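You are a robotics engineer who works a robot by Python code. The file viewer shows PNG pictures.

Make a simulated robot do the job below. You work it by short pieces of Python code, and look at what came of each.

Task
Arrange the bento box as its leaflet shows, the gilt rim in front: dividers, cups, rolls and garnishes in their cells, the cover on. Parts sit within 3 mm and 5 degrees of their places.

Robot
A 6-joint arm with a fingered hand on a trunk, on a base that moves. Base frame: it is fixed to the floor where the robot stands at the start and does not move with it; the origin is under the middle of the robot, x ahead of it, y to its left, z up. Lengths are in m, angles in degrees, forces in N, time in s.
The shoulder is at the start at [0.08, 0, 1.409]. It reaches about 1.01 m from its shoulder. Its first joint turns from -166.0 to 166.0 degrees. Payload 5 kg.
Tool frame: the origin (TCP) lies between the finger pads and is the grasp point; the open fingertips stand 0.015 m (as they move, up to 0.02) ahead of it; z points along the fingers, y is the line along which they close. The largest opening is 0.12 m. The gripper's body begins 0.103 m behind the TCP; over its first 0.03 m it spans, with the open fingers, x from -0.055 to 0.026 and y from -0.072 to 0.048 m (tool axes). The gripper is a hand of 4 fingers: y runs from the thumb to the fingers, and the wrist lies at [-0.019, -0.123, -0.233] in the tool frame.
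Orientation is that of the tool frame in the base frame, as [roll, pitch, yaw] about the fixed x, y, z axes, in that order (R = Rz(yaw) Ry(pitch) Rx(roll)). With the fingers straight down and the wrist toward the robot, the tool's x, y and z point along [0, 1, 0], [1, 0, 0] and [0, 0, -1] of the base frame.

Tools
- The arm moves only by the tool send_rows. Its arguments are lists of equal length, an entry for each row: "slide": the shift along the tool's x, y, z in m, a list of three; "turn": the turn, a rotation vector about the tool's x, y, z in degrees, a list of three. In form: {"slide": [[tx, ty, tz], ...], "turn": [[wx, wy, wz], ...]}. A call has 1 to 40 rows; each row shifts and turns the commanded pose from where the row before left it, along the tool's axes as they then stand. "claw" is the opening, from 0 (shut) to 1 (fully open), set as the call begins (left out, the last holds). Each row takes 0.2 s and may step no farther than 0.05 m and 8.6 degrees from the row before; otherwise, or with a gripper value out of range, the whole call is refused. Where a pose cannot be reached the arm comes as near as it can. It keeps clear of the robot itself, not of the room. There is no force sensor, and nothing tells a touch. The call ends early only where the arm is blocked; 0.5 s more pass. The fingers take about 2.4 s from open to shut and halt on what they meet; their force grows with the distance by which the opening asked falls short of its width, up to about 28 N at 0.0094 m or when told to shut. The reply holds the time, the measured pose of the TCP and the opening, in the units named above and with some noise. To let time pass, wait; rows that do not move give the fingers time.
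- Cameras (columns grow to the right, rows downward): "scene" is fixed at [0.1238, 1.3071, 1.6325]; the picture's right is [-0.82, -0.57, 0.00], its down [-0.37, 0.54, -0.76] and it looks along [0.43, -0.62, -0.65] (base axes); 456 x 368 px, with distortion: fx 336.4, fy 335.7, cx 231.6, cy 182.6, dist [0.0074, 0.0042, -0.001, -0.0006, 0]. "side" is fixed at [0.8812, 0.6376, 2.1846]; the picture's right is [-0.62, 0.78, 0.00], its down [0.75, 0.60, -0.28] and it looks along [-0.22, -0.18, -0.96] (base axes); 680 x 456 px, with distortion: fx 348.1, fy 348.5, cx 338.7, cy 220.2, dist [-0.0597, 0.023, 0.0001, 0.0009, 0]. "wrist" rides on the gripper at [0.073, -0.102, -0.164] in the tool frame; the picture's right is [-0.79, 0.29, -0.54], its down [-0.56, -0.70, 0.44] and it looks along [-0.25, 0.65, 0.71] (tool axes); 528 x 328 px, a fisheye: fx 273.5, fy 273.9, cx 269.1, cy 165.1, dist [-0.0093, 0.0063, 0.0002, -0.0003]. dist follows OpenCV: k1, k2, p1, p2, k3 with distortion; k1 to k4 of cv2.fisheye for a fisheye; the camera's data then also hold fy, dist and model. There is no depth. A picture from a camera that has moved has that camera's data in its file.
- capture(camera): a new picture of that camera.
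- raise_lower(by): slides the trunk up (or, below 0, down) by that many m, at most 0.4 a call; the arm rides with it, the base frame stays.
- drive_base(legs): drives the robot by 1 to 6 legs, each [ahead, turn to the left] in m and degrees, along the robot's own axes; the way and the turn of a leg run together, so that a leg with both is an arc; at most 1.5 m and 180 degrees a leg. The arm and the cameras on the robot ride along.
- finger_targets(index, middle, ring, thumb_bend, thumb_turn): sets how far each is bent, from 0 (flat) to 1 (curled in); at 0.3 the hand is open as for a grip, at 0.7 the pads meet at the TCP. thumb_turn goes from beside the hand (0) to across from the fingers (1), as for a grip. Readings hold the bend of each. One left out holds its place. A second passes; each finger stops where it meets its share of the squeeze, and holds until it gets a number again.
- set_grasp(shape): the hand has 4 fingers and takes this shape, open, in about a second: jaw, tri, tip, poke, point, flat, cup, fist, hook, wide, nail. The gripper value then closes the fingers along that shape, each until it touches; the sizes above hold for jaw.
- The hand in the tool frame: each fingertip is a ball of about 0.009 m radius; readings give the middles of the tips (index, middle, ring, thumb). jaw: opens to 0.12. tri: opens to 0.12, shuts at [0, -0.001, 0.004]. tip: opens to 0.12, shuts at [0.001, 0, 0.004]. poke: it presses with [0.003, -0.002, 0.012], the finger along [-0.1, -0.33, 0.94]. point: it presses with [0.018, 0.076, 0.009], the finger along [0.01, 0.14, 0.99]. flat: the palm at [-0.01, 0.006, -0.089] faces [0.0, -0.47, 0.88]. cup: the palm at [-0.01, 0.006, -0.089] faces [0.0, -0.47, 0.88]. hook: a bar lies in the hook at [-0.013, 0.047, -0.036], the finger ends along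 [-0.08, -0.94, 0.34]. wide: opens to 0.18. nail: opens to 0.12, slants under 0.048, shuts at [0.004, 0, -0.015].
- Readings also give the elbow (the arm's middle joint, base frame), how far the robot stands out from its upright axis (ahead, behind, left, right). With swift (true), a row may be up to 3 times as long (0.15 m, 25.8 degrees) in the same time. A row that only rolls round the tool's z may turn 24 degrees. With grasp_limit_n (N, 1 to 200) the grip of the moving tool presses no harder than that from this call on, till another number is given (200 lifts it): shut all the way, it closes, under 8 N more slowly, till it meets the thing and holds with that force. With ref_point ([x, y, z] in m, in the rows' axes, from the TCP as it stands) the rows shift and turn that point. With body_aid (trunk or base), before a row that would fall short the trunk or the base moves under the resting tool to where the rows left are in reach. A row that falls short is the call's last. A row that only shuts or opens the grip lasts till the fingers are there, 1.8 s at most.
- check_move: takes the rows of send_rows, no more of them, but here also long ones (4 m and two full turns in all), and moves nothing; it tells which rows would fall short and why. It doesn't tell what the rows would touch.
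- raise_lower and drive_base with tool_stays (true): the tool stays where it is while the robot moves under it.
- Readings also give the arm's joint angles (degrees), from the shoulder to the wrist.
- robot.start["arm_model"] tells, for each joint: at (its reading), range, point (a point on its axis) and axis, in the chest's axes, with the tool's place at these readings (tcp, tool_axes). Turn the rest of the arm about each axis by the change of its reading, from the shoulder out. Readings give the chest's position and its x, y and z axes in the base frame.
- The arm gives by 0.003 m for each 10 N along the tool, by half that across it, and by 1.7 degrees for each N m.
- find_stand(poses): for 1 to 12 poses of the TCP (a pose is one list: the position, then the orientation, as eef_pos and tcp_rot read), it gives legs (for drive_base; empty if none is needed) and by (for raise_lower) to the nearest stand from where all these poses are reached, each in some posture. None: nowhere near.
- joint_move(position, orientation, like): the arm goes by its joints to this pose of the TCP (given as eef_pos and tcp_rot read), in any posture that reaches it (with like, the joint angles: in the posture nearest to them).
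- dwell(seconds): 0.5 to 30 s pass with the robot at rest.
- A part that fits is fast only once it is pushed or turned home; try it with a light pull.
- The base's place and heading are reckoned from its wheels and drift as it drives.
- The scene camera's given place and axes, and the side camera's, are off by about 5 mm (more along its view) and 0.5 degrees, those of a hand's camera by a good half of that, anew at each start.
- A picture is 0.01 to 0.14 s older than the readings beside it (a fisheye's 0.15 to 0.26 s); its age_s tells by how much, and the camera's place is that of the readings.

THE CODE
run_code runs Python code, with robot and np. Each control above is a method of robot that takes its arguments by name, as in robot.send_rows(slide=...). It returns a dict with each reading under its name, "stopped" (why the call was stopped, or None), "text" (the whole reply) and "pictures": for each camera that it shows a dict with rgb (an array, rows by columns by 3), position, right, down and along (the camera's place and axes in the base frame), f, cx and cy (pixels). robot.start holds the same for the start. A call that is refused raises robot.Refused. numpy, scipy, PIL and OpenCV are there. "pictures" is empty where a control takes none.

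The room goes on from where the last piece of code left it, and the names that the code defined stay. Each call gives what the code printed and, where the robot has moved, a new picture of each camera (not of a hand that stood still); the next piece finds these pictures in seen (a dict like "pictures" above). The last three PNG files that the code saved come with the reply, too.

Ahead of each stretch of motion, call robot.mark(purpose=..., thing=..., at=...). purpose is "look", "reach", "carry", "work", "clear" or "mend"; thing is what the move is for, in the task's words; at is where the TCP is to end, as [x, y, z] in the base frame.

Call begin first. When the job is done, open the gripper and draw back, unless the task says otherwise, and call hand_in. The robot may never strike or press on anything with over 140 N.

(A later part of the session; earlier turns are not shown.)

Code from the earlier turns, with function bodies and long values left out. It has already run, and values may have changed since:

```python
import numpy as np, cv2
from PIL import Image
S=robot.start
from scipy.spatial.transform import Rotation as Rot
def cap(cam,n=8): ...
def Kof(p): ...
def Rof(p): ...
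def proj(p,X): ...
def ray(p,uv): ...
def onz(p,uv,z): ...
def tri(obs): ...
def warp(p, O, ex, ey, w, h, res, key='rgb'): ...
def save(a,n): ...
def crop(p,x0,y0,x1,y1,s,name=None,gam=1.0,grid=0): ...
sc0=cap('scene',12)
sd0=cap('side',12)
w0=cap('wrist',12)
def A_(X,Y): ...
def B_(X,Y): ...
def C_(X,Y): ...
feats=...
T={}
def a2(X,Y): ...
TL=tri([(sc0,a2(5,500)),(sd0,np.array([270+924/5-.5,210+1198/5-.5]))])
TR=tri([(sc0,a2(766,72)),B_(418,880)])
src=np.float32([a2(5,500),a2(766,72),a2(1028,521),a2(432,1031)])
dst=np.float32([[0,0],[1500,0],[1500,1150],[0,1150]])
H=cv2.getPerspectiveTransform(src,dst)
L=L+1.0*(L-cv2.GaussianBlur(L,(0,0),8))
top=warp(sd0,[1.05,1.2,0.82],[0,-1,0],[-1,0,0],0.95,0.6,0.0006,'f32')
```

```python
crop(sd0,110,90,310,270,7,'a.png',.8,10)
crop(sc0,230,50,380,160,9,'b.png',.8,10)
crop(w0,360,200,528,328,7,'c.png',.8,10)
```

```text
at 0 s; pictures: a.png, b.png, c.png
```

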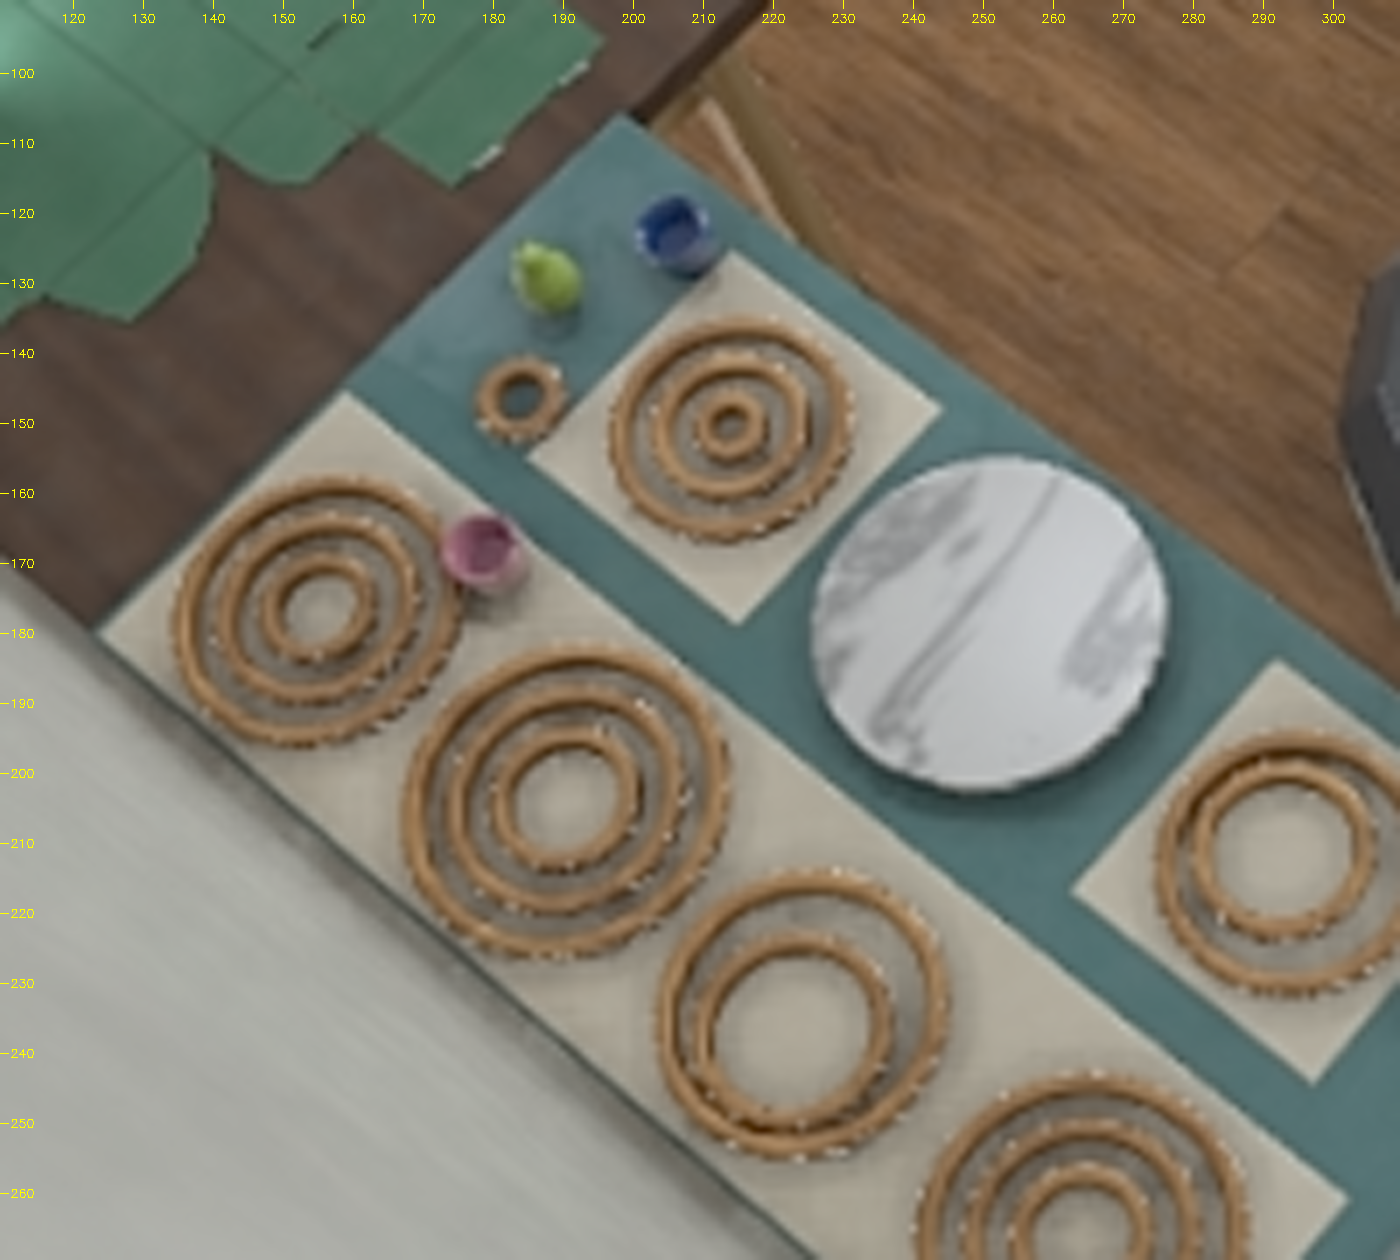

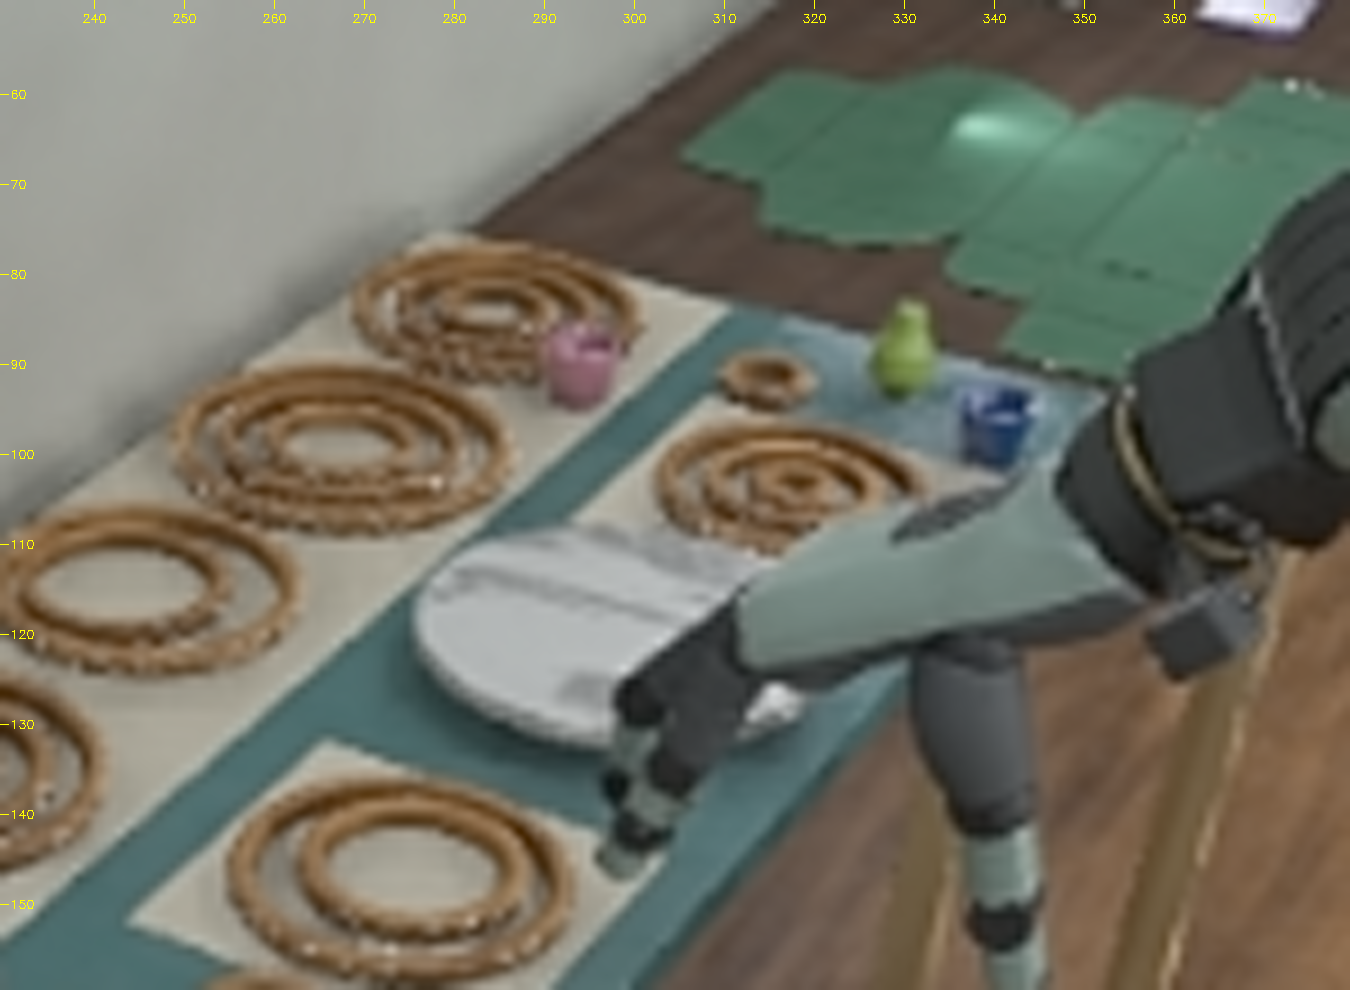

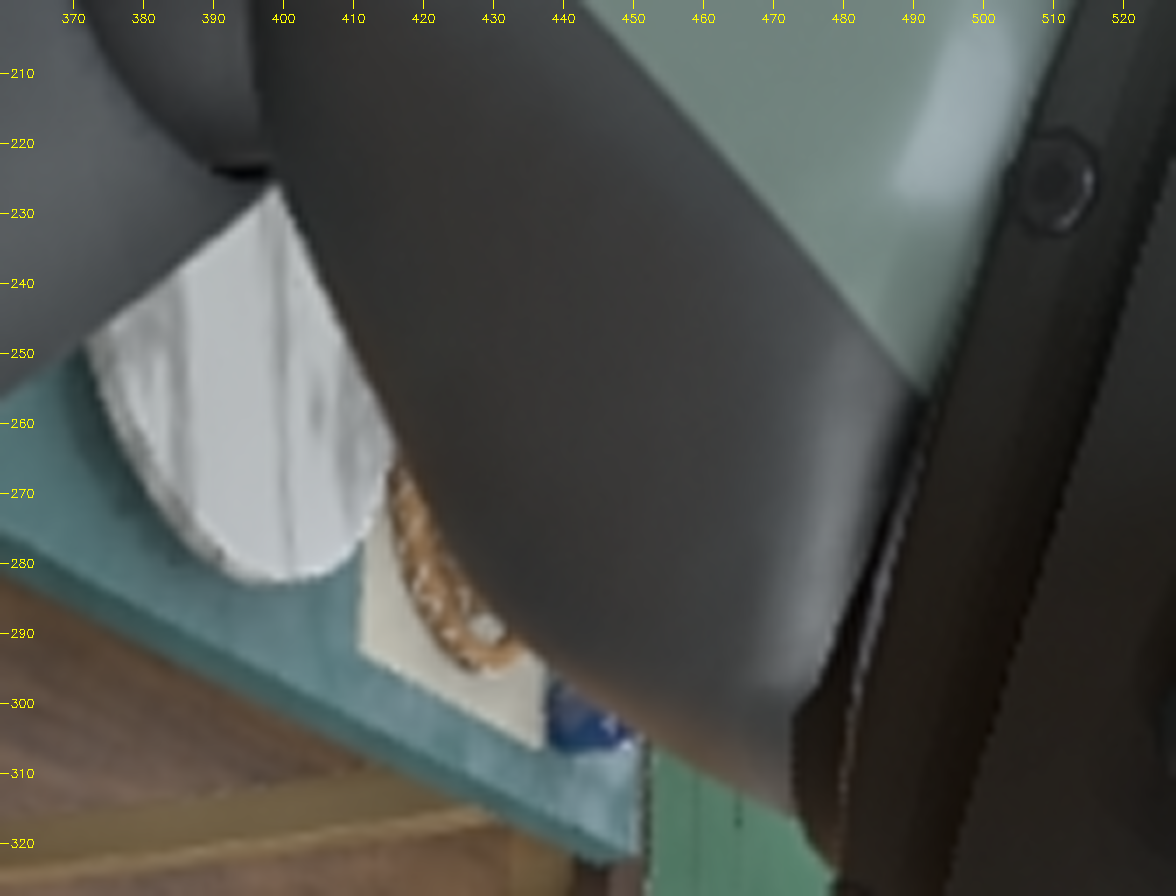

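```python
def D_(X,Y): return (sd0,np.array([110+X/7-.5,90+Y/7-.5]))
def E_(X,Y): return (sc0,np.array([230+X/9-.5,50+Y/9-.5]))
for k,o in {'pinkcup':[D_(480,547),E_(583,341)],'blue2':[D_(673,230),E_(1000,404)],'pear':[D_(530,253),E_(912,305)],'tabFR':[D_(623,113),E_(1110,397)]}.items():
    X,e=tri(o); T[k]=X; print(k,np.round(X,4),e)
print(onz(sd0,D_(100,632)[1],0.8))
# floor footprint of the base from the side camera
top=warp(sd0,[1.2,1.3,0.80],[0,-1,0],[-1,0,0],2.1,1.8,0.0015,'f32'); save(top*1.2,'a.png')
top=warp(sd0,[1.2,1.3,0.0],[0,-1,0],[-1,0,0],2.4,2.2,0.002,'f32'); save(top*1.2,'b.png')
for ps in ([[0.66,0.755,0.83,180,0,90]],
           [[0.66,0.755,0.83,180,0,90],[0.66,0.755,0.83,180,0,180],[0.75,1.11,0.82,180,0,90],[0.58,0.5,0.83,180,0,90],[0.845,0.52,0.86,180,0,90]],
           [[0.78,-0.24,0.83,180,0,90],[0.58,-0.28,0.83,180,0,90]]):
    r=robot.find_stand(poses=ps); print(r)
help(robot.send_rows)
print([x for x in dir(robot) if not x.startswith('_')])
```

```text
pinkcup [ 0.8179 -0.2891  0.8444] [array([ 0. , -0.1]), array([-0.1,  0. ])]
blue2 [ 0.5858 -0.3569  0.8398] [array([ 0. , -0.4]), array([-0.4,  0.2])]
pear [ 0.6599 -0.396   0.8673] [array([ 0. , -0.2]), array([-0.2,  0.1])]
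tabFR [ 0.5447 -0.4575  0.8184] [array([-0.,  1.]), array([ 0.8, -0.4])]
[[ 1.00778978 -0.4697412   0.8       ]]
{'stopped': None, 'text': 'legs: [[0.0, 63.4], [0.3354, 0.0], [0.0, -63.4]]\nby: -0.1', 'legs': [[0.0, 63.4], [0.3354, 0.0], [0.0, -63.4]], 'by': -0.1, 'pictures': {}}
{'stopped': None, 'text': 'legs: [[0.0, 69.4], [0.6408, 0.0], [0.0, -54.4]]\nby: -0.1', 'legs': [[0.0, 69.4], [0.6408, 0.0], [0.0, -54.4]], 'by': -0.1, 'pictures': {}}
{'stopped': None, 'text': 'legs: [[0.0, -45.0], [0.1061, 0.0], [0.0, 45.0]]\nby: -0.1', 'legs': [[0.0, -45.0], [0.1061, 0.0], [0.0, 45.0]], 'by': -0.1, 'pictures': {}}
Help on function call in module __main__:

call(**given)

['Refused', 'start']
at 0 s; pictures: scene, wrist, side, a.png, b.png
```

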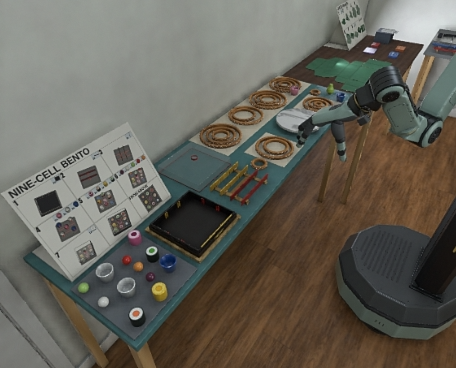

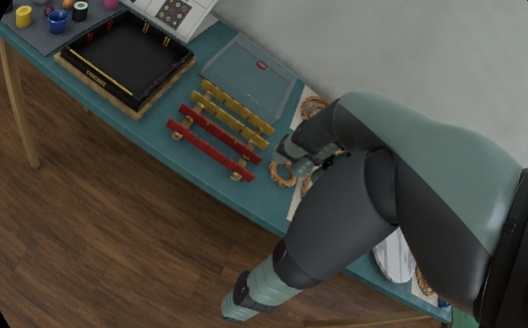

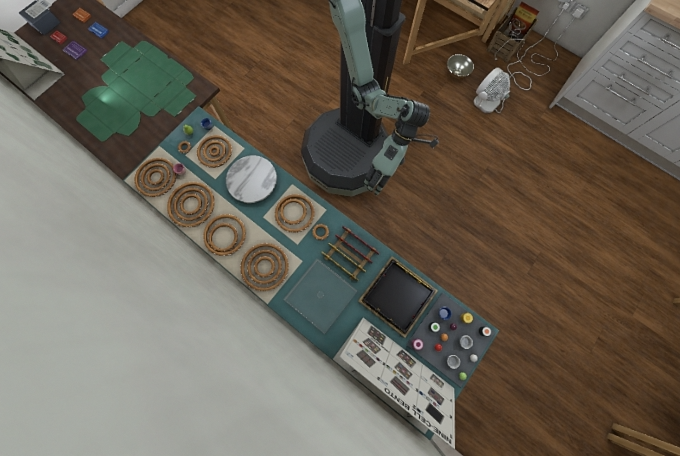

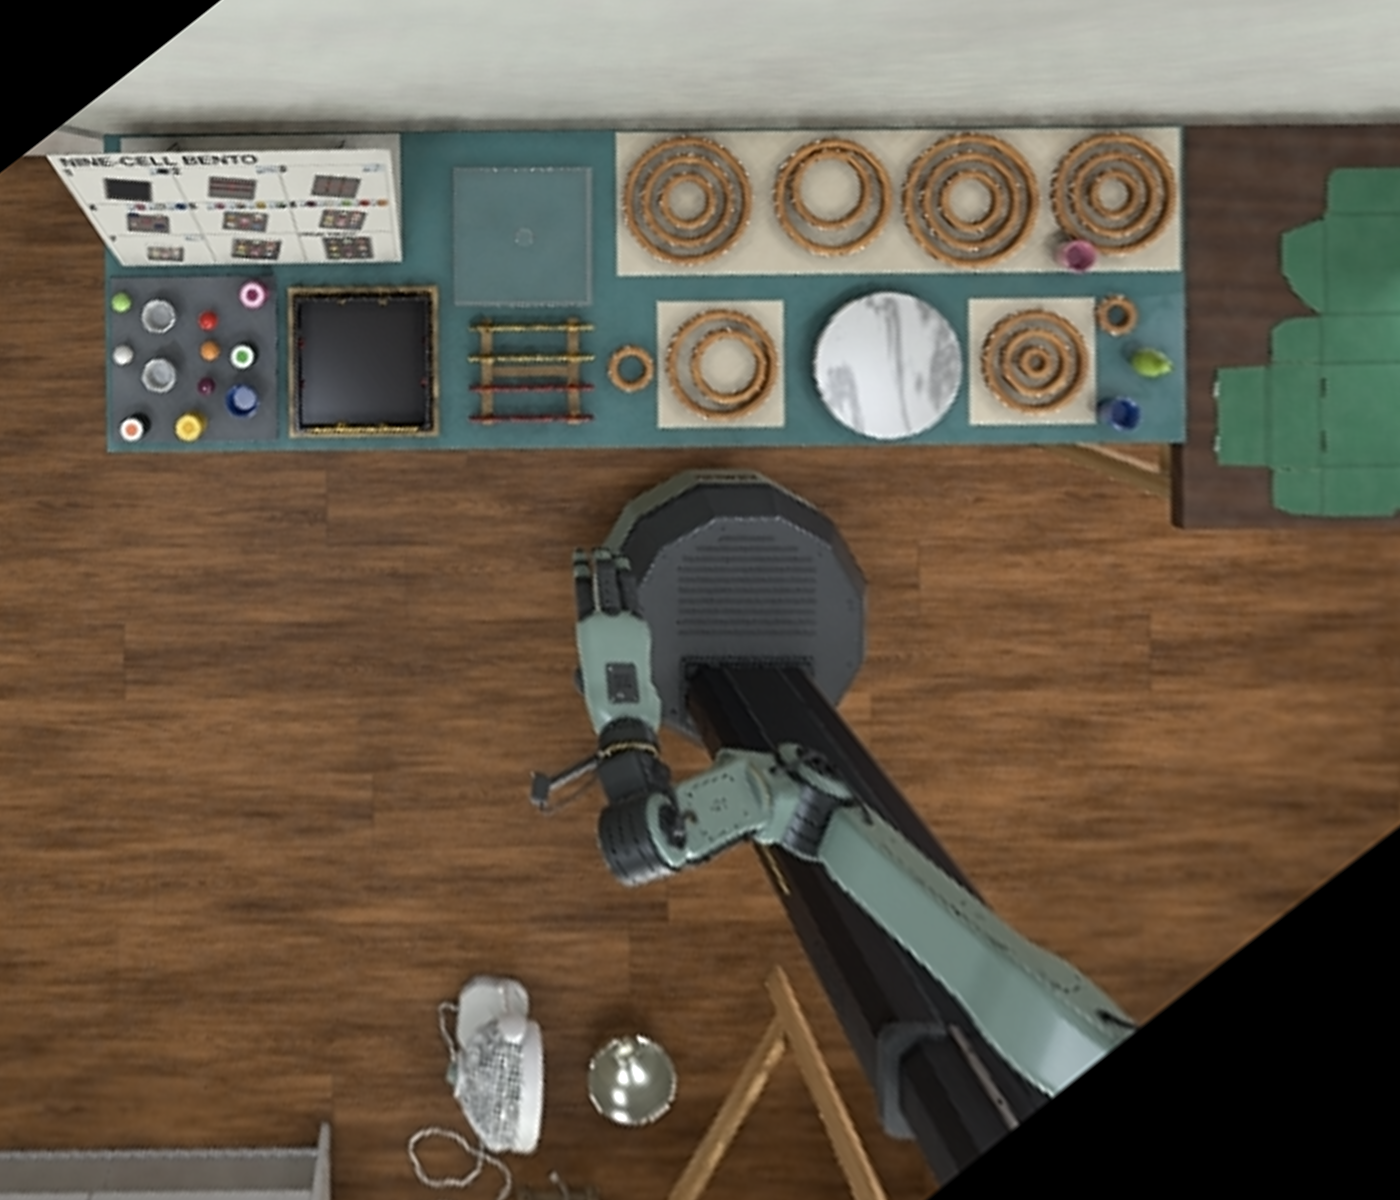

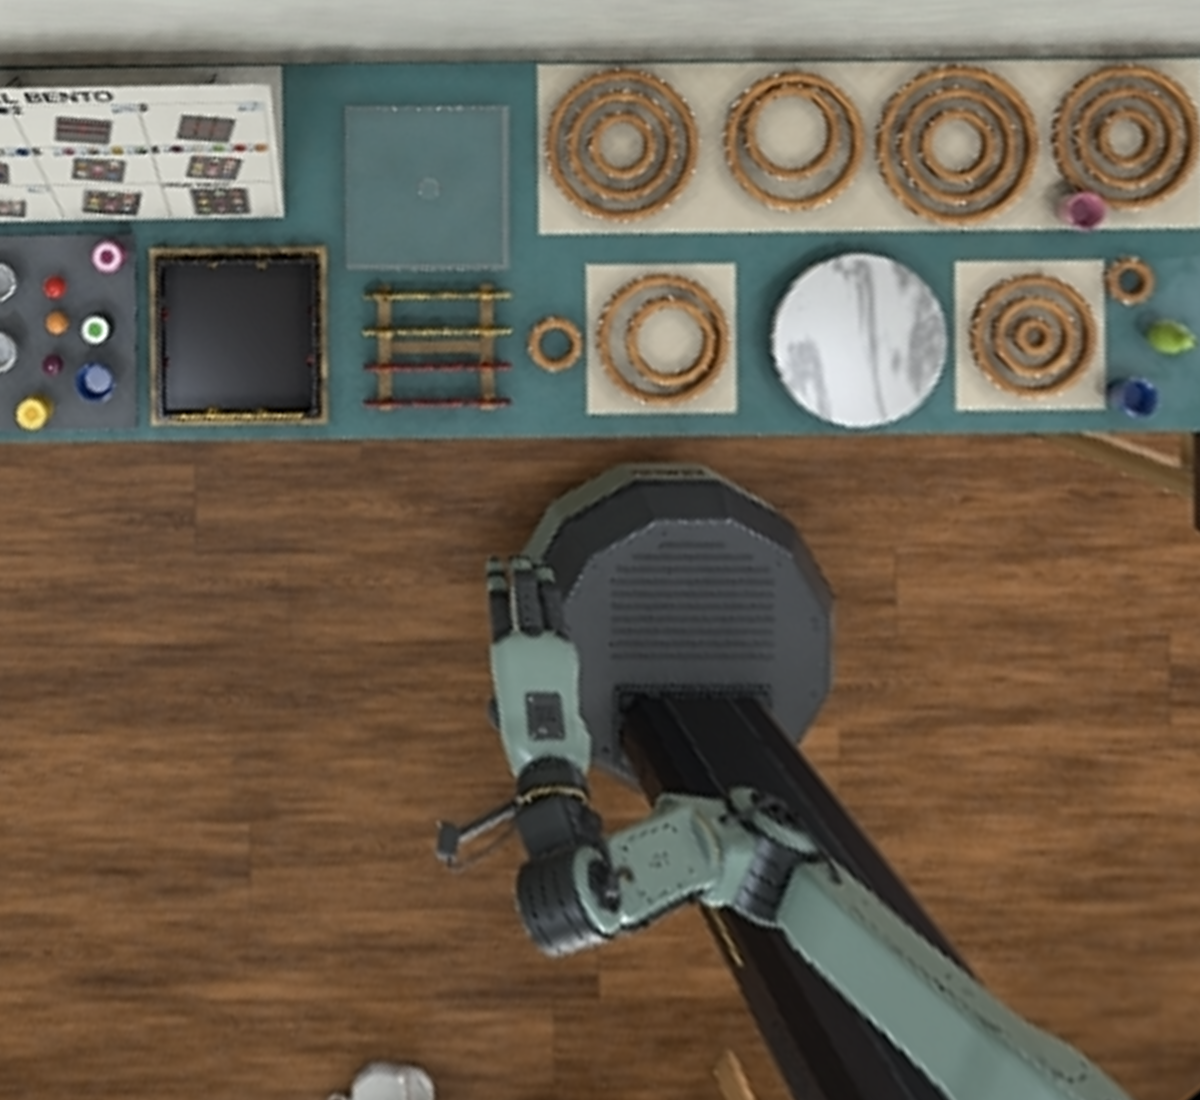

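```python
AM=S['arm_model']; q0=np.array(AM['at']); PT=np.array(AM['point']); AX=np.array(AM['axis']); RG=np.array(AM['range'])
tcp0=np.array(AM['tcp']); R0=np.array(AM['tool_axes']).T
JI=[0,1,3,4,5,6]
def fk(q,pts=False):
    R=np.eye(3); t=np.zeros(3); P=[]
    for i in JI:
        P.append(R@PT[i]+t)
        Ri=Rot.from_rotvec(AX[i]/np.linalg.norm(AX[i])*np.radians(q[i]-q0[i])).as_matrix()
        t=t+R@(PT[i]-Ri@PT[i]); R=R@Ri
    if pts: return R@tcp0+t,R@R0,P
    return R@tcp0+t,R@R0
Wt=R0.T@(PT[5]-tcp0); A7t=R0.T@AX[6]
L1=np.linalg.norm(PT[3]-PT[1]); L2=np.linalg.norm(PT[5]-PT[3]); print(Wt,A7t,L1,L2)
def Ryaw(yaw,tilt=0):  # fingers down; yaw as tcp_rot; tilt: fingers lean toward tool +y
    return Rot.from_euler('xyz',[180,0,yaw],degrees=True).as_matrix()@Rot.from_euler('x',-tilt,degrees=True).as_matrix()
def quick(p,R,sh):
    W=np.array(p)+R@Wt; d=W-sh; D=np.linalg.norm(d)
    if D>L1+L2-1e-3: return None
    el=np.degrees(np.arccos(np.clip((D*D-L1*L1-L2*L2)/(2*L1*L2),-1,1)))
    h=np.hypot(d[0],d[1]); u=np.array([d[0],d[1],0])/h
    a=np.arctan2(d[2],h)-np.arccos(np.clip((L1*L1+D*D-L2*L2)/(2*L1*D),-1,1))
    E=sh+L1*(np.cos(a)*u+np.array([0,0,np.sin(a)]))
    f=(W-E)/L2; j6=np.degrees(np.arccos(f@(R@A7t)))
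    return dict(j1=-np.degrees(np.arctan2(u[1],u[0])),j2=np.degrees(a)+90,el=el,j6=j6,E=E,D=D)
print(quick(S['eef_pos'],Ryaw(90),np.array([0.08,0,1.41])))
poses={'red1':([0.578,0.506,0.825],[90]),'y2':([0.712,0.506,0.825],[90]),'redP':([0.69,0.755,0.835],[90]),'redP1':([0.63,0.755,0.835],[90]),'yP':([0.66,0.785,0.835],[180]),
'pink':([0.818,-0.289,0.835],[30,45,60,90]),'blue2':([0.586,-0.357,0.835],[20,45,90]),'green':([0.749,1.115,0.815],[135,150,180]),'salmon':([0.564,1.092,0.83],[135,160,180]),'silverB':([0.73,1.052,0.83],[135,150,180]),'knob':([0.846,0.52,0.855],[90]),'lid':([0.66,0.755,0.9],[90])}
for sh in ([0.25,0.37],[0.30,0.37],[0.33,0.40],[0.25,0.3]):
    print('shoulder',sh)
    for k,(p,ys) in poses.items():
        out=[]
        for y in ys:
            ok=[]
            for z in np.arange(1.0,1.56,0.025):
                r=quick(p,Ryaw(y),np.array(sh+[z])); 
                r2=quick(np.array(p)+[0,0,0.08],Ryaw(y),np.array(sh+[z]))
                if r and r2 and r['el']>12 and r2['el']>12 and max(r['el'],r2['el'])<145 and max(r['j6'],r2['j6'])<113 and r['E'][2]>0.92: ok.append(z)
            out.append((y,(round(min(ok),3),round(max(ok),3)) if ok else None))
        print('  ',k,[(a,None if b is None else (float(b[0]),float(b[1]))) for a,b in out])
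```

```text
[-0.01940808 -0.1228728  -0.23302204] [2.1080000e-05 6.0182008e-01 7.9866034e-01] 0.40898667459955224 0.34206809263653926
{'j1': np.float64(-67.71301791048893), 'j2': np.float64(30.48346460393111), 'el': np.float64(98.21679583254915), 'j6': np.float64(108.73678409918578), 'E': array([0.15868394, 0.19197551, 1.05754526]), 'D': np.float64(0.4942585903379808)}
shoulder [0.25, 0.37]
   red1 [(90, (1.325, 1.55))]
   y2 [(90, (1.35, 1.55))]
   redP [(90, (1.3, 1.55))]
   redP1 [(90, (1.325, 1.55))]
   yP [(180, (1.275, 1.55))]
   pink [(30, None), (45, None), (60, None), (90, None)]
   blue2 [(20, (1.1, 1.375)), (45, (1.075, 1.325)), (90, None)]
   green [(135, None), (150, None), (180, None)]
   salmon [(135, (1.125, 1.4)), (160, (1.125, 1.4)), (180, (1.1, 1.35))]
   silverB [(135, (1.025, 1.275)), (150, (1.0, 1.275)), (180, None)]
   knob [(90, (1.3, 1.55))]
   lid [(90, (1.3, 1.55))]
shoulder [0.3, 0.37]
   red1 [(90, (1.325, 1.55))]
   y2 [(90, (1.35, 1.55))]
   redP [(90, (1.325, 1.55))]
   redP1 [(90, (1.325, 1.55))]
   yP [(180, (1.3, 1.55))]
   pink [(30, (1.0, 1.275)), (45, (1.0, 1.25)), (60, (1.025, 1.2)), (90, None)]
   blue2 [(20, (1.15, 1.4)), (45, (1.1, 1.375)), (90, None)]
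   green [(135, None), (150, None), (180, None)]
   salmon [(135, (1.15, 1.425)), (160, (1.175, 1.425)), (180, (1.15, 1.4))]
   silverB [(135, (1.1, 1.35)), (150, (1.1, 1.35)), (180, (1.0, 1.25))]
   knob [(90, (1.325, 1.55))]
   lid [(90, (1.325, 1.55))]
shoulder [0.33, 0.4]
   red1 [(90, (1.325, 1.55))]
   y2 [(90, (1.35, 1.55))]
   redP [(90, (1.325, 1.55))]
   redP1 [(90, (1.325, 1.55))]
   yP [(180, (1.325, 1.55))]
   pink [(30, (1.0, 1.25)), (45, (1.0, 1.225)), (60, (1.1, 1.125)), (90, None)]
   blue2 [(20, (1.1, 1.375)), (45, (1.05, 1.325)), (90, None)]
   green [(135, (1.05, 1.275)), (150, (1.05, 1.275)), (180, (1.025, 1.15))]
   salmon [(135, (1.2, 1.475)), (160, (1.225, 1.475)), (180, (1.2, 1.475))]
   silverB [(135, (1.175, 1.425)), (150, (1.175, 1.425)), (180, (1.125, 1.375))]
   knob [(90, (1.325, 1.55))]
   lid [(90, (1.35, 1.55))]
shoulder [0.25, 0.3]
   red1 [(90, (1.35, 1.55))]
   y2 [(90, (1.325, 1.55))]
   redP [(90, (1.275, 1.55))]
   redP1 [(90, (1.3, 1.55))]
   yP [(180, (1.25, 1.55))]
   pink [(30, (1.075, 1.325)), (45, (1.075, 1.325)), (60, (1.025, 1.3)), (90, None)]
   blue2 [(20, (1.2, 1.475)), (45, (1.175, 1.45)), (90, (1.025, 1.3))]
   green [(135, None), (150, None), (180, None)]
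   salmon [(135, (1.0, 1.2)), (160, (1.0, 1.2)), (180, None)]
   silverB [(135, None), (150, None), (180, None)]
   knob [(90, (1.275, 1.55))]
   lid [(90, (1.25, 1.55))]
at 0 s; pictures: none, as the robot has not moved
```

```python
from scipy.optimize import least_squares
def ik(p,R,chest,qi=None,Rc=np.eye(3)):
    p=Rc.T@(np.array(p)-chest); R=Rc.T@R
    W=p+R@Wt
    if qi is None:
        qi=q0.copy(); qi[0]=-np.degrees(np.arctan2(W[1],W[0]-0.08)); qi[1]=40; qi[3]=80; qi[4]=0; qi[5]=-80; qi[6]=0
    def f(x):
        q=np.zeros(7); q[JI]=x; a,b=fk(q)
        return np.r_[a-p,0.2*Rot.from_matrix(b@R.T).as_rotvec()]
    lo=RG[JI,0]; hi=RG[JI,1]
    s=least_squares(f,np.clip(np.array(qi)[JI],lo+.01,hi-.01),bounds=(lo,hi),x_scale=57)
    q=np.zeros(7); q[JI]=s.x; E=Rc@fk(q,True)[2][2]+chest
    return np.round(q,0),float(np.linalg.norm(s.fun)),np.round(E,2)
B=np.array([0.25,0.385])
tests=[('red1',[0.578,0.506,0.825],90,1.41),('red1up',[0.578,0.506,0.90],90,1.41),('y2',[0.712,0.506,0.9],90,1.41),('redP',[0.63,0.755,0.9],90,1.41),('redP',[0.69,0.755,0.83],90,1.41),('yP',[0.66,0.785,0.835],180,1.41),('yP',[0.66,0.725,0.9],180,1.41),
('pink',[0.818,-0.289,0.835],35,1.25),('blue2',[0.586,-0.357,0.835],20,1.36),('green',[0.749,1.115,0.815],145,1.23),('white',[0.67,1.112,0.815],150,1.33),('salmon',[0.564,1.092,0.83],160,1.41),('silverB',[0.73,1.052,0.83],150,1.36),('knob',[0.846,0.52,0.855],90,1.41),('lid',[0.66,0.755,0.95],90,1.41),('c',[0.60,0.695,0.92],135,1.36),('c',[0.60,0.695,0.92],135,1.41)]
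for n,p,y,z in tests:
    q,e,E=ik(p,Ryaw(y),np.array([B[0],B[1],z]))
    r=robot.find_stand(poses=[[p[0]-B[0],p[1]-B[1],p[2]+1.41-z,180,0,y]])
    print(n,z,q,round(e,4),E,r['legs'],r['by'])
```

```text
red1 1.41 [-39. -32.   0. 131. -24. -70.  41.] 0.0 [0.19 0.27 1.04] [[0.075, 0.0]] 0.0
red1up 1.41 [-39. -30.   0. 142. -22. -83.  36.] 0.0 [0.2  0.28 1.04] [[0.075, 0.0]] 0.0
y2 1.41 [-21. -11.   0. 130. -13. -84.  19.] 0.0 [0.29 0.37 1.  ] [] 0.0
redP 1.41 [-63.   5.   0. 113. -33. -98.  53.] 0.0 [0.36 0.45 1.01] [] 0.0
redP 1.41 [-56.   7.   0.  99. -30. -84.  53.] 0.0 [0.38 0.46 1.01] [] 0.0
yP 1.41 [-38.  10.   0.  95.  28. -81. -50.] 0.0 [0.41 0.45 1.02] [] 0.0
yP 1.41 [-32.   8.   0. 110.  31. -95. -49.] 0.0 [0.41 0.43 1.01] [] 0.0
pink 1.25 [ 55.  58.   0.  38.   0. -59.  -1.] 0.0 [0.54 0.08 1.07] [[0.0, -63.4], [0.1677, 0.0], [0.0, 63.4]] 0.0
blue2 1.36 [ 73.  47.   0.  43.   2. -53.  -4.] 0.0 [0.43 0.08 1.11] [[0.0, -90.0], [0.15, 0.0], [0.0, 90.0]] 0.0
green 1.23 [-59.  62.   0.  31.  -3. -56.   5.] 0.0 [0.52 0.71 1.07] [[0.0, 63.4], [0.1677, 0.0], [0.0, -63.4]] 0.0
white 1.33 [-64.  51.   0.  36.  -3. -50.   5.] 0.0 [0.48 0.69 1.11] [[0.0, 63.4], [0.1677, 0.0], [0.0, -63.4]] 0.0
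salmon 1.41 [-70.  38.   0.  49.  -0. -51.   0.] 0.0 [0.43 0.65 1.12] [[0.0, -90.0], [-0.075, 0.0], [0.0, 90.0]] -0.1
silverB 1.36 [-57.  45.   0.  45.   2. -53.  -4.] 0.0 [0.5  0.65 1.1 ] [[0.0, 45.0], [0.1061, 0.0], [0.0, -45.0]] -0.1
knob 1.41 [-16.   5.   0. 105. -10. -74.  16.] 0.0 [0.4  0.41 1.01] [] 0.0
lid 1.41 [ -59.   10.    0.  116.  -32. -103.   46.] 0.0 [0.39 0.48 1.02] [] 0.0
c 1.36 [-47.  -4.   0. 136.  -1. -96.   1.] 0.0 [0.34 0.39 0.95] [] 0.0
c 1.41 [-47.  -8.   0. 131.  -1. -86.   1.] 0.0 [0.32 0.37 1.  ] [] 0.0
at 0 s; pictures: scene, wrist, side
```

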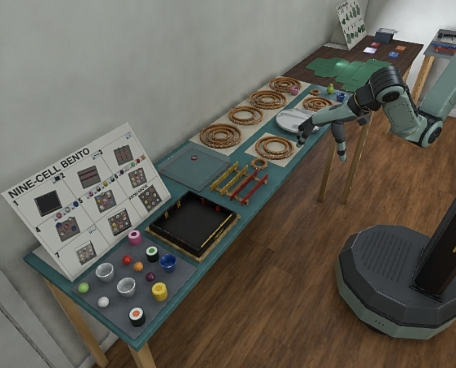

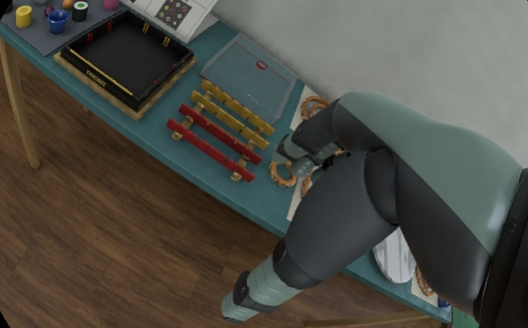

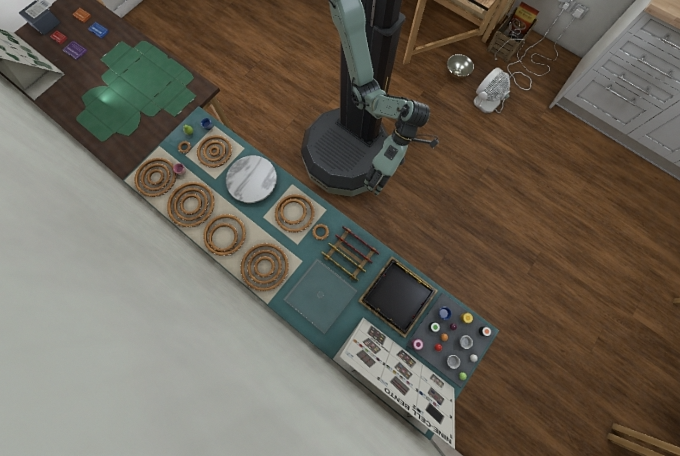

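```python
def Rrpy(r): return Rot.from_euler('xyz',r,degrees=True).as_matrix()
def rowsfor(p,R,wps):
    sl=[];tu=[]
    for p2,R2 in wps:
        sl.append((R.T@(np.array(p2)-p)).tolist()); tu.append(Rot.from_matrix(R.T@R2).as_rotvec(degrees=True).tolist()); p=np.array(p2);R=R2
    return sl,tu
p00=np.array(S['eef_pos']); R00=Rrpy(S['tcp_rot'])
def chk(B,p,y,z):
    tgt=np.array([p[0]-B[0],p[1]-B[1],p[2]+1.41-z])
    sl,tu=rowsfor(p00,R00,[([0.5,0.3,0.9],Ryaw(110)),([0.55,tgt[1]*0.4,0.88],Ryaw((y+90)/2)),(tgt,Ryaw(y))])
    return robot.check_move(slide=sl,turn=tu)['text']
for n,p,y,z in tests+[('red1',[0.578,0.506,0.825],90,1.5),('red1up',[0.578,0.506,0.9],90,1.5),('red1up',[0.578,0.506,0.9],90,1.55)]:
    print(n,z,chk(B,p,y,z))
```

```text
red1 1.41 would fall short: row 3 (row 3: the arm would meet the robot's body; short by 0.133 m and 0.0 degrees; no clear posture reaches the last pose from here; it does with the base 0.1 m ahead and 0.0 to the left; it does with the tool turned by [-11.0, -11.0, 0.0] degrees about the base axes; with body_aid the robot looks for a place from which the rows are in reach)
fingertips at the last pose, as now bent (base frame): [[0.396, 0.128, 0.821], [0.397, 0.106, 0.82], [0.397, 0.084, 0.825], [0.259, 0.12, 0.823]]
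red1up 1.41 would fall short: row 3 (row 3: the arm would meet the robot's body; short by 0.117 m and 0.0 degrees; no clear posture reaches the last pose from here; it does with the base 0.1 m ahead and 0.0 to the left; it does with the tool turned by [-11.0, -11.0, 0.0] degrees about the base axes; with body_aid the robot looks for a place from which the rows are in reach)
fingertips at the last pose, as now bent (base frame): [[0.395, 0.128, 0.896], [0.396, 0.106, 0.895], [0.396, 0.084, 0.9], [0.258, 0.12, 0.898]]
y2 1.41 every row is in reach
fingertips at the last pose, as now bent (base frame): [[0.529, 0.128, 0.896], [0.53, 0.106, 0.895], [0.53, 0.084, 0.9], [0.392, 0.12, 0.898]]
redP 1.41 every row is in reach
fingertips at the last pose, as now bent (base frame): [[0.447, 0.377, 0.896], [0.448, 0.355, 0.895], [0.448, 0.333, 0.9], [0.31, 0.369, 0.898]]
redP 1.41 every row is in reach
fingertips at the last pose, as now bent (base frame): [[0.508, 0.377, 0.826], [0.509, 0.355, 0.825], [0.509, 0.333, 0.83], [0.371, 0.369, 0.828]]
yP 1.41 every row is in reach
fingertips at the last pose, as now bent (base frame): [[0.402, 0.467, 0.831], [0.424, 0.468, 0.83], [0.446, 0.468, 0.835], [0.41, 0.33, 0.833]]
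yP 1.41 every row is in reach
fingertips at the last pose, as now bent (base frame): [[0.402, 0.407, 0.896], [0.424, 0.408, 0.895], [0.446, 0.408, 0.9], [0.41, 0.27, 0.898]]
pink 1.25 every row is in reach
fingertips at the last pose, as now bent (base frame): [[0.613, -0.726, 0.991], [0.595, -0.74, 0.99], [0.577, -0.752, 0.995], [0.528, -0.619, 0.993]]
blue2 1.36 every row is in reach
fingertips at the last pose, as now bent (base frame): [[0.366, -0.804, 0.88], [0.346, -0.813, 0.879], [0.325, -0.82, 0.884], [0.312, -0.678, 0.882]]
green 1.23 every row is in reach
fingertips at the last pose, as now bent (base frame): [[0.531, 0.789, 0.991], [0.549, 0.777, 0.99], [0.567, 0.765, 0.995], [0.459, 0.672, 0.993]]
white 1.33 every row is in reach
fingertips at the last pose, as now bent (base frame): [[0.447, 0.789, 0.891], [0.466, 0.779, 0.89], [0.485, 0.768, 0.895], [0.385, 0.666, 0.893]]
salmon 1.41 every row is in reach
fingertips at the last pose, as now bent (base frame): [[0.329, 0.772, 0.826], [0.35, 0.766, 0.825], [0.371, 0.758, 0.83], [0.29, 0.641, 0.828]]
silverB 1.36 every row is in reach
fingertips at the last pose, as now bent (base frame): [[0.507, 0.729, 0.876], [0.526, 0.718, 0.875], [0.545, 0.707, 0.88], [0.445, 0.606, 0.878]]
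knob 1.41 every row is in reach
fingertips at the last pose, as now bent (base frame): [[0.663, 0.142, 0.851], [0.664, 0.12, 0.85], [0.664, 0.098, 0.855], [0.526, 0.134, 0.853]]
lid 1.41 every row is in reach
fingertips at the last pose, as now bent (base frame): [[0.477, 0.377, 0.946], [0.478, 0.355, 0.945], [0.478, 0.333, 0.95], [0.34, 0.369, 0.948]]
c 1.36 every row is in reach
fingertips at the last pose, as now bent (base frame): [[0.392, 0.362, 0.966], [0.408, 0.348, 0.965], [0.424, 0.332, 0.97], [0.301, 0.26, 0.968]]
c 1.41 every row is in reach
fingertips at the last pose, as now bent (base frame): [[0.392, 0.362, 0.916], [0.408, 0.348, 0.915], [0.424, 0.332, 0.92], [0.301, 0.26, 0.918]]
red1 1.5 would fall short: row 3 (row 3: the arm would meet the robot's body; short by 0.16 m and 0.0 degrees; no clear posture reaches the last pose from here; it does with the base 0.1 m ahead and 0.0 to the left; it does with the tool turned by [-11.0, -11.0, 0.0] degrees about the base axes; with body_aid the robot looks for a place from which the rows are in reach)
fingertips at the last pose, as now bent (base frame): [[0.396, 0.128, 0.731], [0.397, 0.106, 0.73], [0.397, 0.084, 0.735], [0.259, 0.12, 0.733]]
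red1up 1.5 would fall short: row 3 (row 3: the arm would meet the robot's body; short by 0.136 m and 0.0 degrees; no clear posture reaches the last pose from here; it does with the base 0.1 m ahead and 0.0 to the left; it does with the tool turned by [-11.0, -11.0, 0.0] degrees about the base axes; with body_aid the robot looks for a place from which the rows are in reach)
fingertips at the last pose, as now bent (base frame): [[0.396, 0.128, 0.806], [0.397, 0.106, 0.805], [0.397, 0.084, 0.81], [0.259, 0.12, 0.808]]
red1up 1.55 would fall short: row 3 (row 3: the arm would meet the robot's body; short by 0.151 m and 0.0 degrees; no clear posture reaches the last pose from here; it does with the base 0.1 m ahead and 0.0 to the left; it does with the tool turned by [-11.0, -11.0, 0.0] degrees about the base axes; with body_aid the robot looks for a place from which the rows are in reach)
fingertips at the last pose, as now bent (base frame): [[0.396, 0.128, 0.756], [0.397, 0.106, 0.755], [0.397, 0.084, 0.76], [0.259, 0.12, 0.758]]
at 0 s; pictures: scene, wrist, side
```

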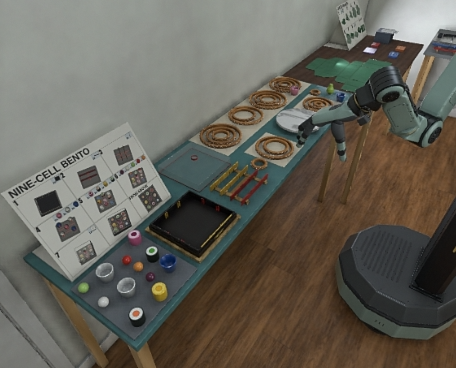

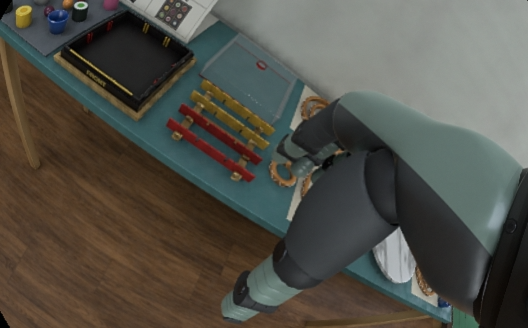

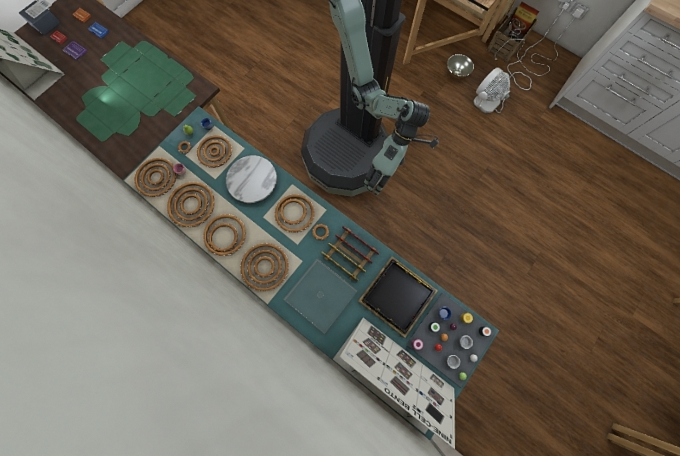

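```python
def chk2(sh,h,p,y,z,tilt=0):
    Rh=Rot.from_euler('z',h,degrees=True).as_matrix()
    Bc=np.array([sh[0],sh[1],0])-Rh@np.array([0.08,0,0])
    tgt=Rh.T@(np.array(p)-Bc)+[0,0,1.41-z]
    a1=np.arctan2(tgt[1],tgt[0]-0.08); a0=np.radians(55)
    wps=[]
    for s in (0,0.33,0.66,1):
        a=a0+(a1-a0)*s; wps.append(([0.08+0.6*np.cos(a),0.6*np.sin(a),0.9],Ryaw(90+np.degrees(a))))
    wps.append((tgt,Ryaw(y-h,tilt)))
    sl,tu=rowsfor(p00,R00,wps)
    t=robot.check_move(slide=sl,turn=tu)['text']
    return 'ok' if t.startswith('every') else t[17:90]
for sh in ([0.33,0.385],[0.31,0.375]):
  for h in (-15,-25,-35,-45):
    print(sh,h,[chk2(sh,h,p,90,1.41) for p in ([0.578,0.506,0.825],[0.578,0.506,0.89],[0.622,0.506,0.89])])
```

```text
[0.33, 0.385] -15 [" row 5 (row 5: the arm would meet the robot's body; short by 0.088 m and ", " row 5 (row 5: the arm would meet the robot's body; short by 0.071 m and ", " row 5 (row 5: the arm would meet the robot's body; short by 0.039 m and "]
[0.33, 0.385] -25 ['ok', 'ok', " row 5 (row 5: the arm would meet the robot's body; short by 0.009 m and "]
[0.33, 0.385] -35 ['ok', 'ok', 'ok']
[0.33, 0.385] -45 ['ok', 'ok', 'ok']
[0.31, 0.375] -15 [" row 5 (row 5: the arm would meet the robot's body; short by 0.063 m and ", " row 5 (row 5: the arm would meet the robot's body; short by 0.044 m and ", " row 5 (row 5: the arm would meet the robot's body; short by 0.015 m and "]
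[0.31, 0.375] -25 ['ok', 'ok', 'ok']
[0.31, 0.375] -35 ['ok', 'ok', 'ok']
[0.31, 0.375] -45 ['ok', 'ok', 'ok']
at 0 s; pictures: scene, wrist, side
```

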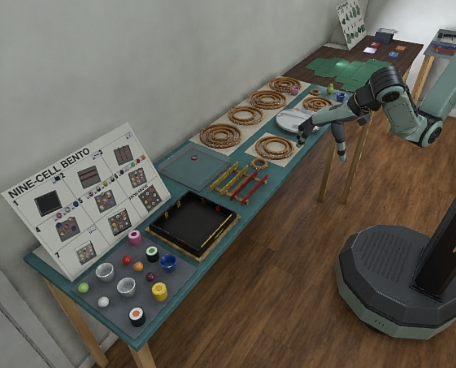

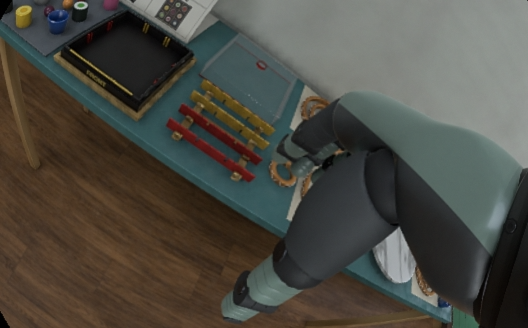

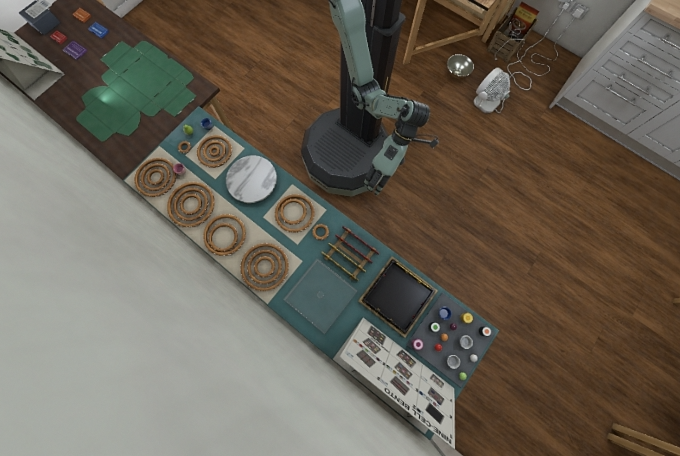

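```python
tests2=[('red1',[0.578,0.506,0.825],90,1.41,0),('red1up',[0.578,0.506,0.91],90,1.41,0),('red2',[0.622,0.506,0.9],90,1.41,0),('y1',[0.667,0.506,0.9],90,1.41,0),('y1b',[0.667,0.506,0.825],90,1.41,0),('y2',[0.712,0.506,0.9],90,1.41,0),('ymid',[0.66,0.6,0.9],135,1.41,0),('yP',[0.66,0.725,0.9],180,1.41,0),
('pink',[0.818,-0.289,0.835],35,1.29,0),('blue2',[0.586,-0.357,0.835],20,1.29,0),('green',[0.749,1.115,0.815],148,1.29,10),('white',[0.67,1.112,0.815],155,1.29,0),('salmon',[0.564,1.092,0.83],160,1.29,0),('silverB',[0.73,1.052,0.83],150,1.29,0),
('cFR',[0.60,0.695,0.92],135,1.29,0),('cFR',[0.60,0.695,0.92],90,1.29,0),('cFR',[0.60,0.695,0.85],135,1.29,0),('cBL',[0.72,0.815,0.92],135,1.29,0),('cFL',[0.6,0.815,0.92],135,1.29,0),('cBR',[0.72,0.695,0.92],135,1.29,0),('knob',[0.846,0.52,0.855],90,1.41,0),('lid',[0.66,0.755,0.95],90,1.41,0)]
for sh,h in (([0.33,0.375],-38),([0.345,0.39],-35),([0.315,0.39],-40)):
    print(sh,h)
    for n,p,y,z,t in tests2:
        r=chk2(sh,h,p,y,z,t)
        if r!='ok': print('  ',n,r)
```

```text
[0.33, 0.375] -38
   cFR  row 5 (row 5: joint 5 at its end (1 is at the shoulder); short by 0.025 
[0.345, 0.39] -35
   cFR  row 5 (row 5: joint 5 at its end (1 is at the shoulder); short by 0.032 
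[0.315, 0.39] -40
   cFR  row 5 (row 5: joint 5 at its end (1 is at the shoulder); short by 0.02 m
at 0 s; pictures: scene, wrist, side
```

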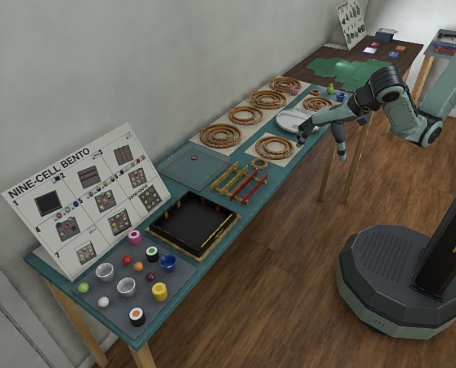

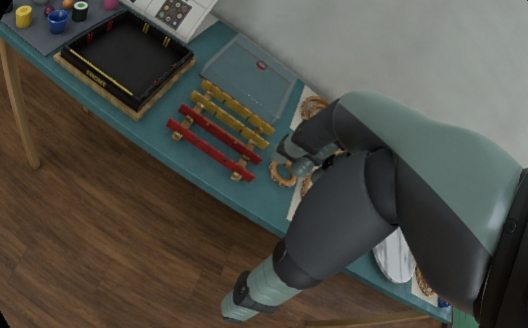

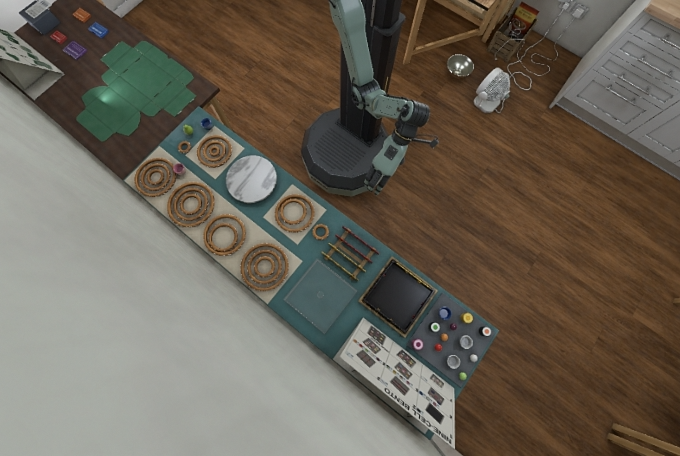

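```python
from scipy.spatial.transform import Slerp
LOG=[]
class St: pass
st=St(); st.p=np.array(S['eef_pos']); st.R=Rrpy(S['tcp_rot']); st.r=S
def show(r,keys=('time','eef_pos','tcp_rot','finger_gap','fingertips','joint angles','chest position')):
    print('stopped:',r['stopped'],{k:r.get(k) for k in keys})
def plan(wps,p=None,R=None,step=0.04,ang=7.5,ease=True):
    # smooth path through waypoints [(p,R),...]; returns dense poses
    p=st.p if p is None else p; R=st.R if R is None else R
    P=[np.array(p,float)]+[np.array(w[0],float) for w in wps]; RR=[R]+[w[1] for w in wps]
    cost=[0]
    for i in range(len(wps)):
        a=np.linalg.norm(Rot.from_matrix(RR[i].T@RR[i+1]).as_rotvec(degrees=True))
        cost.append(cost[-1]+max(np.linalg.norm(P[i+1]-P[i])/step,a/ang,1e-3))
    cost=np.array(cost); sl=Slerp(cost,Rot.from_matrix(RR)); tot=cost[-1]
    n=int(np.ceil(tot))+(1 if ease and tot>1.2 else 0); n=max(n,1)
    w=np.ones(n)
    if ease and n>=3: w[0]=.55; w[-1]=.45
    s=np.cumsum(w)/w.sum()*tot; s[-1]=tot
    P=np.array(P)
    return [(np.array([np.interp(x,cost,P[:,k]) for k in range(3)]),sl(min(x,tot)).as_matrix()) for x in s]
def check(ps):
    sl,tu=rowsfor(st.p,st.R,ps); t=robot.check_move(slide=sl,turn=tu)['text']; return t.split('\n')[0]
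def run(ps,verbose=True,**kw):
    sl,tu=rowsfor(st.p,st.R,ps)
    r=robot.send_rows(slide=sl,turn=tu,**kw); st.r=r
    st.p,st.R=np.array(ps[-1][0]),ps[-1][1]
    LOG.append((st.p.copy(),st.R.copy(),r['eef_pos'],r['tcp_rot']))
    if verbose:
        show(r); print('  cmd',np.round(st.p,4),'err mm',np.round((np.array(r['eef_pos'])-st.p)*1000,1),'deg',np.round(Rot.from_matrix(Rrpy(r['tcp_rot'])@st.R.T).as_rotvec(degrees=True),2))
        if r['stopped']: print(r['text'])
    return r
ps=plan([([0.154,0.284,0.92],Ryaw(127))]); print(len(ps),check(ps))
if check(ps).startswith('every'):
    robot.mark(purpose='reach',thing='first red divider',at=[0.578,0.506,0.83])
    r=robot.set_grasp(shape='tri'); print(r['text'])
    r=run(ps,claw=0.2); print(r['text'])
```

```text
9 every row is in reach
time: 0.9
eef_pos: [0.3828, 0.4584, 1.0385]
tcp_rot: [-179.9, 0.0, 90.0]
finger_gap: 0.1186
shape: tri
bend: [0.31, 0.3, 0.94, 0.3, 0.97]
fingertips: [[0.0112, 0.0688, 0.0041], [-0.0124, 0.0688, 0.0053], [-0.0326, -0.0084, -0.0634], [-0.0001, -0.0703, 0.0021]]
joint angles: [-67.7, 25.0, 0.0, 110.5, -37.6, -114.2, 45.4]
elbow: [0.1592, 0.1933, 1.0569]
trunk travel left (down, up): [-0.688, 0.152]
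robot x, y, heading: [-0.0012, -0.0008, 0.1]
stands out: [0.474, 0.296, 0.548, 0.338]
chest position: [0.0008, 0.0011, 1.41]
chest axes: [[1.0, 0.0, 0.0], [0.0, 1.0, -0.0002], [0.0, 0.0002, 1.0]]
stopped: None {'time': 3.2, 'eef_pos': [0.1552, 0.2823, 0.9167], 'tcp_rot': [179.7, 0.2, 126.9], 'finger_gap': 0.0259, 'fingertips': [[0.0106, 0.0191, 0.0039], [-0.012, 0.0205, 0.0052], [-0.0327, -0.008, -0.0662], [0.0, -0.0205, 0.0038]], 'joint angles': [-93.8, -22.9, 0.0, 141.9, -30.7, -95.6, 47.3], 'chest position': [0.0008, 0.0011, 1.41]}
  cmd [0.154 0.284 0.92 ] err mm [ 1.2 -1.7 -3.3] deg [ 0.02 -0.36 -0.1 ]
time: 3.2
eef_pos: [0.1552, 0.2823, 0.9167]
tcp_rot: [179.7, 0.2, 126.9]
finger_gap: 0.0259
shape: tri
bend: [0.64, 0.62, 0.95, 0.61, 1.0]
fingertips: [[0.0106, 0.0191, 0.0039], [-0.012, 0.0205, 0.0052], [-0.0327, -0.008, -0.0662], [0.0, -0.0205, 0.0038]]
joint angles: [-93.8, -22.9, 0.0, 141.9, -30.7, -95.6, 47.3]
elbow: [0.0864, -0.1215, 1.0191]
joints allow a turn about the tool's z of: [20.0, -100.0]
trunk travel left (down, up): [-0.688, 0.152]
robot x, y, heading: [-0.0012, -0.0008, 0.1]
stands out: [0.296, 0.296, 0.338, 0.338]
chest position: [0.0008, 0.0011, 1.41]
chest axes: [[1.0, 0.0, 0.0], [0.0, 1.0, -0.0002], [0.0, 0.0002, 1.0]]
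at 3 s; pictures: scene, wrist, side
```

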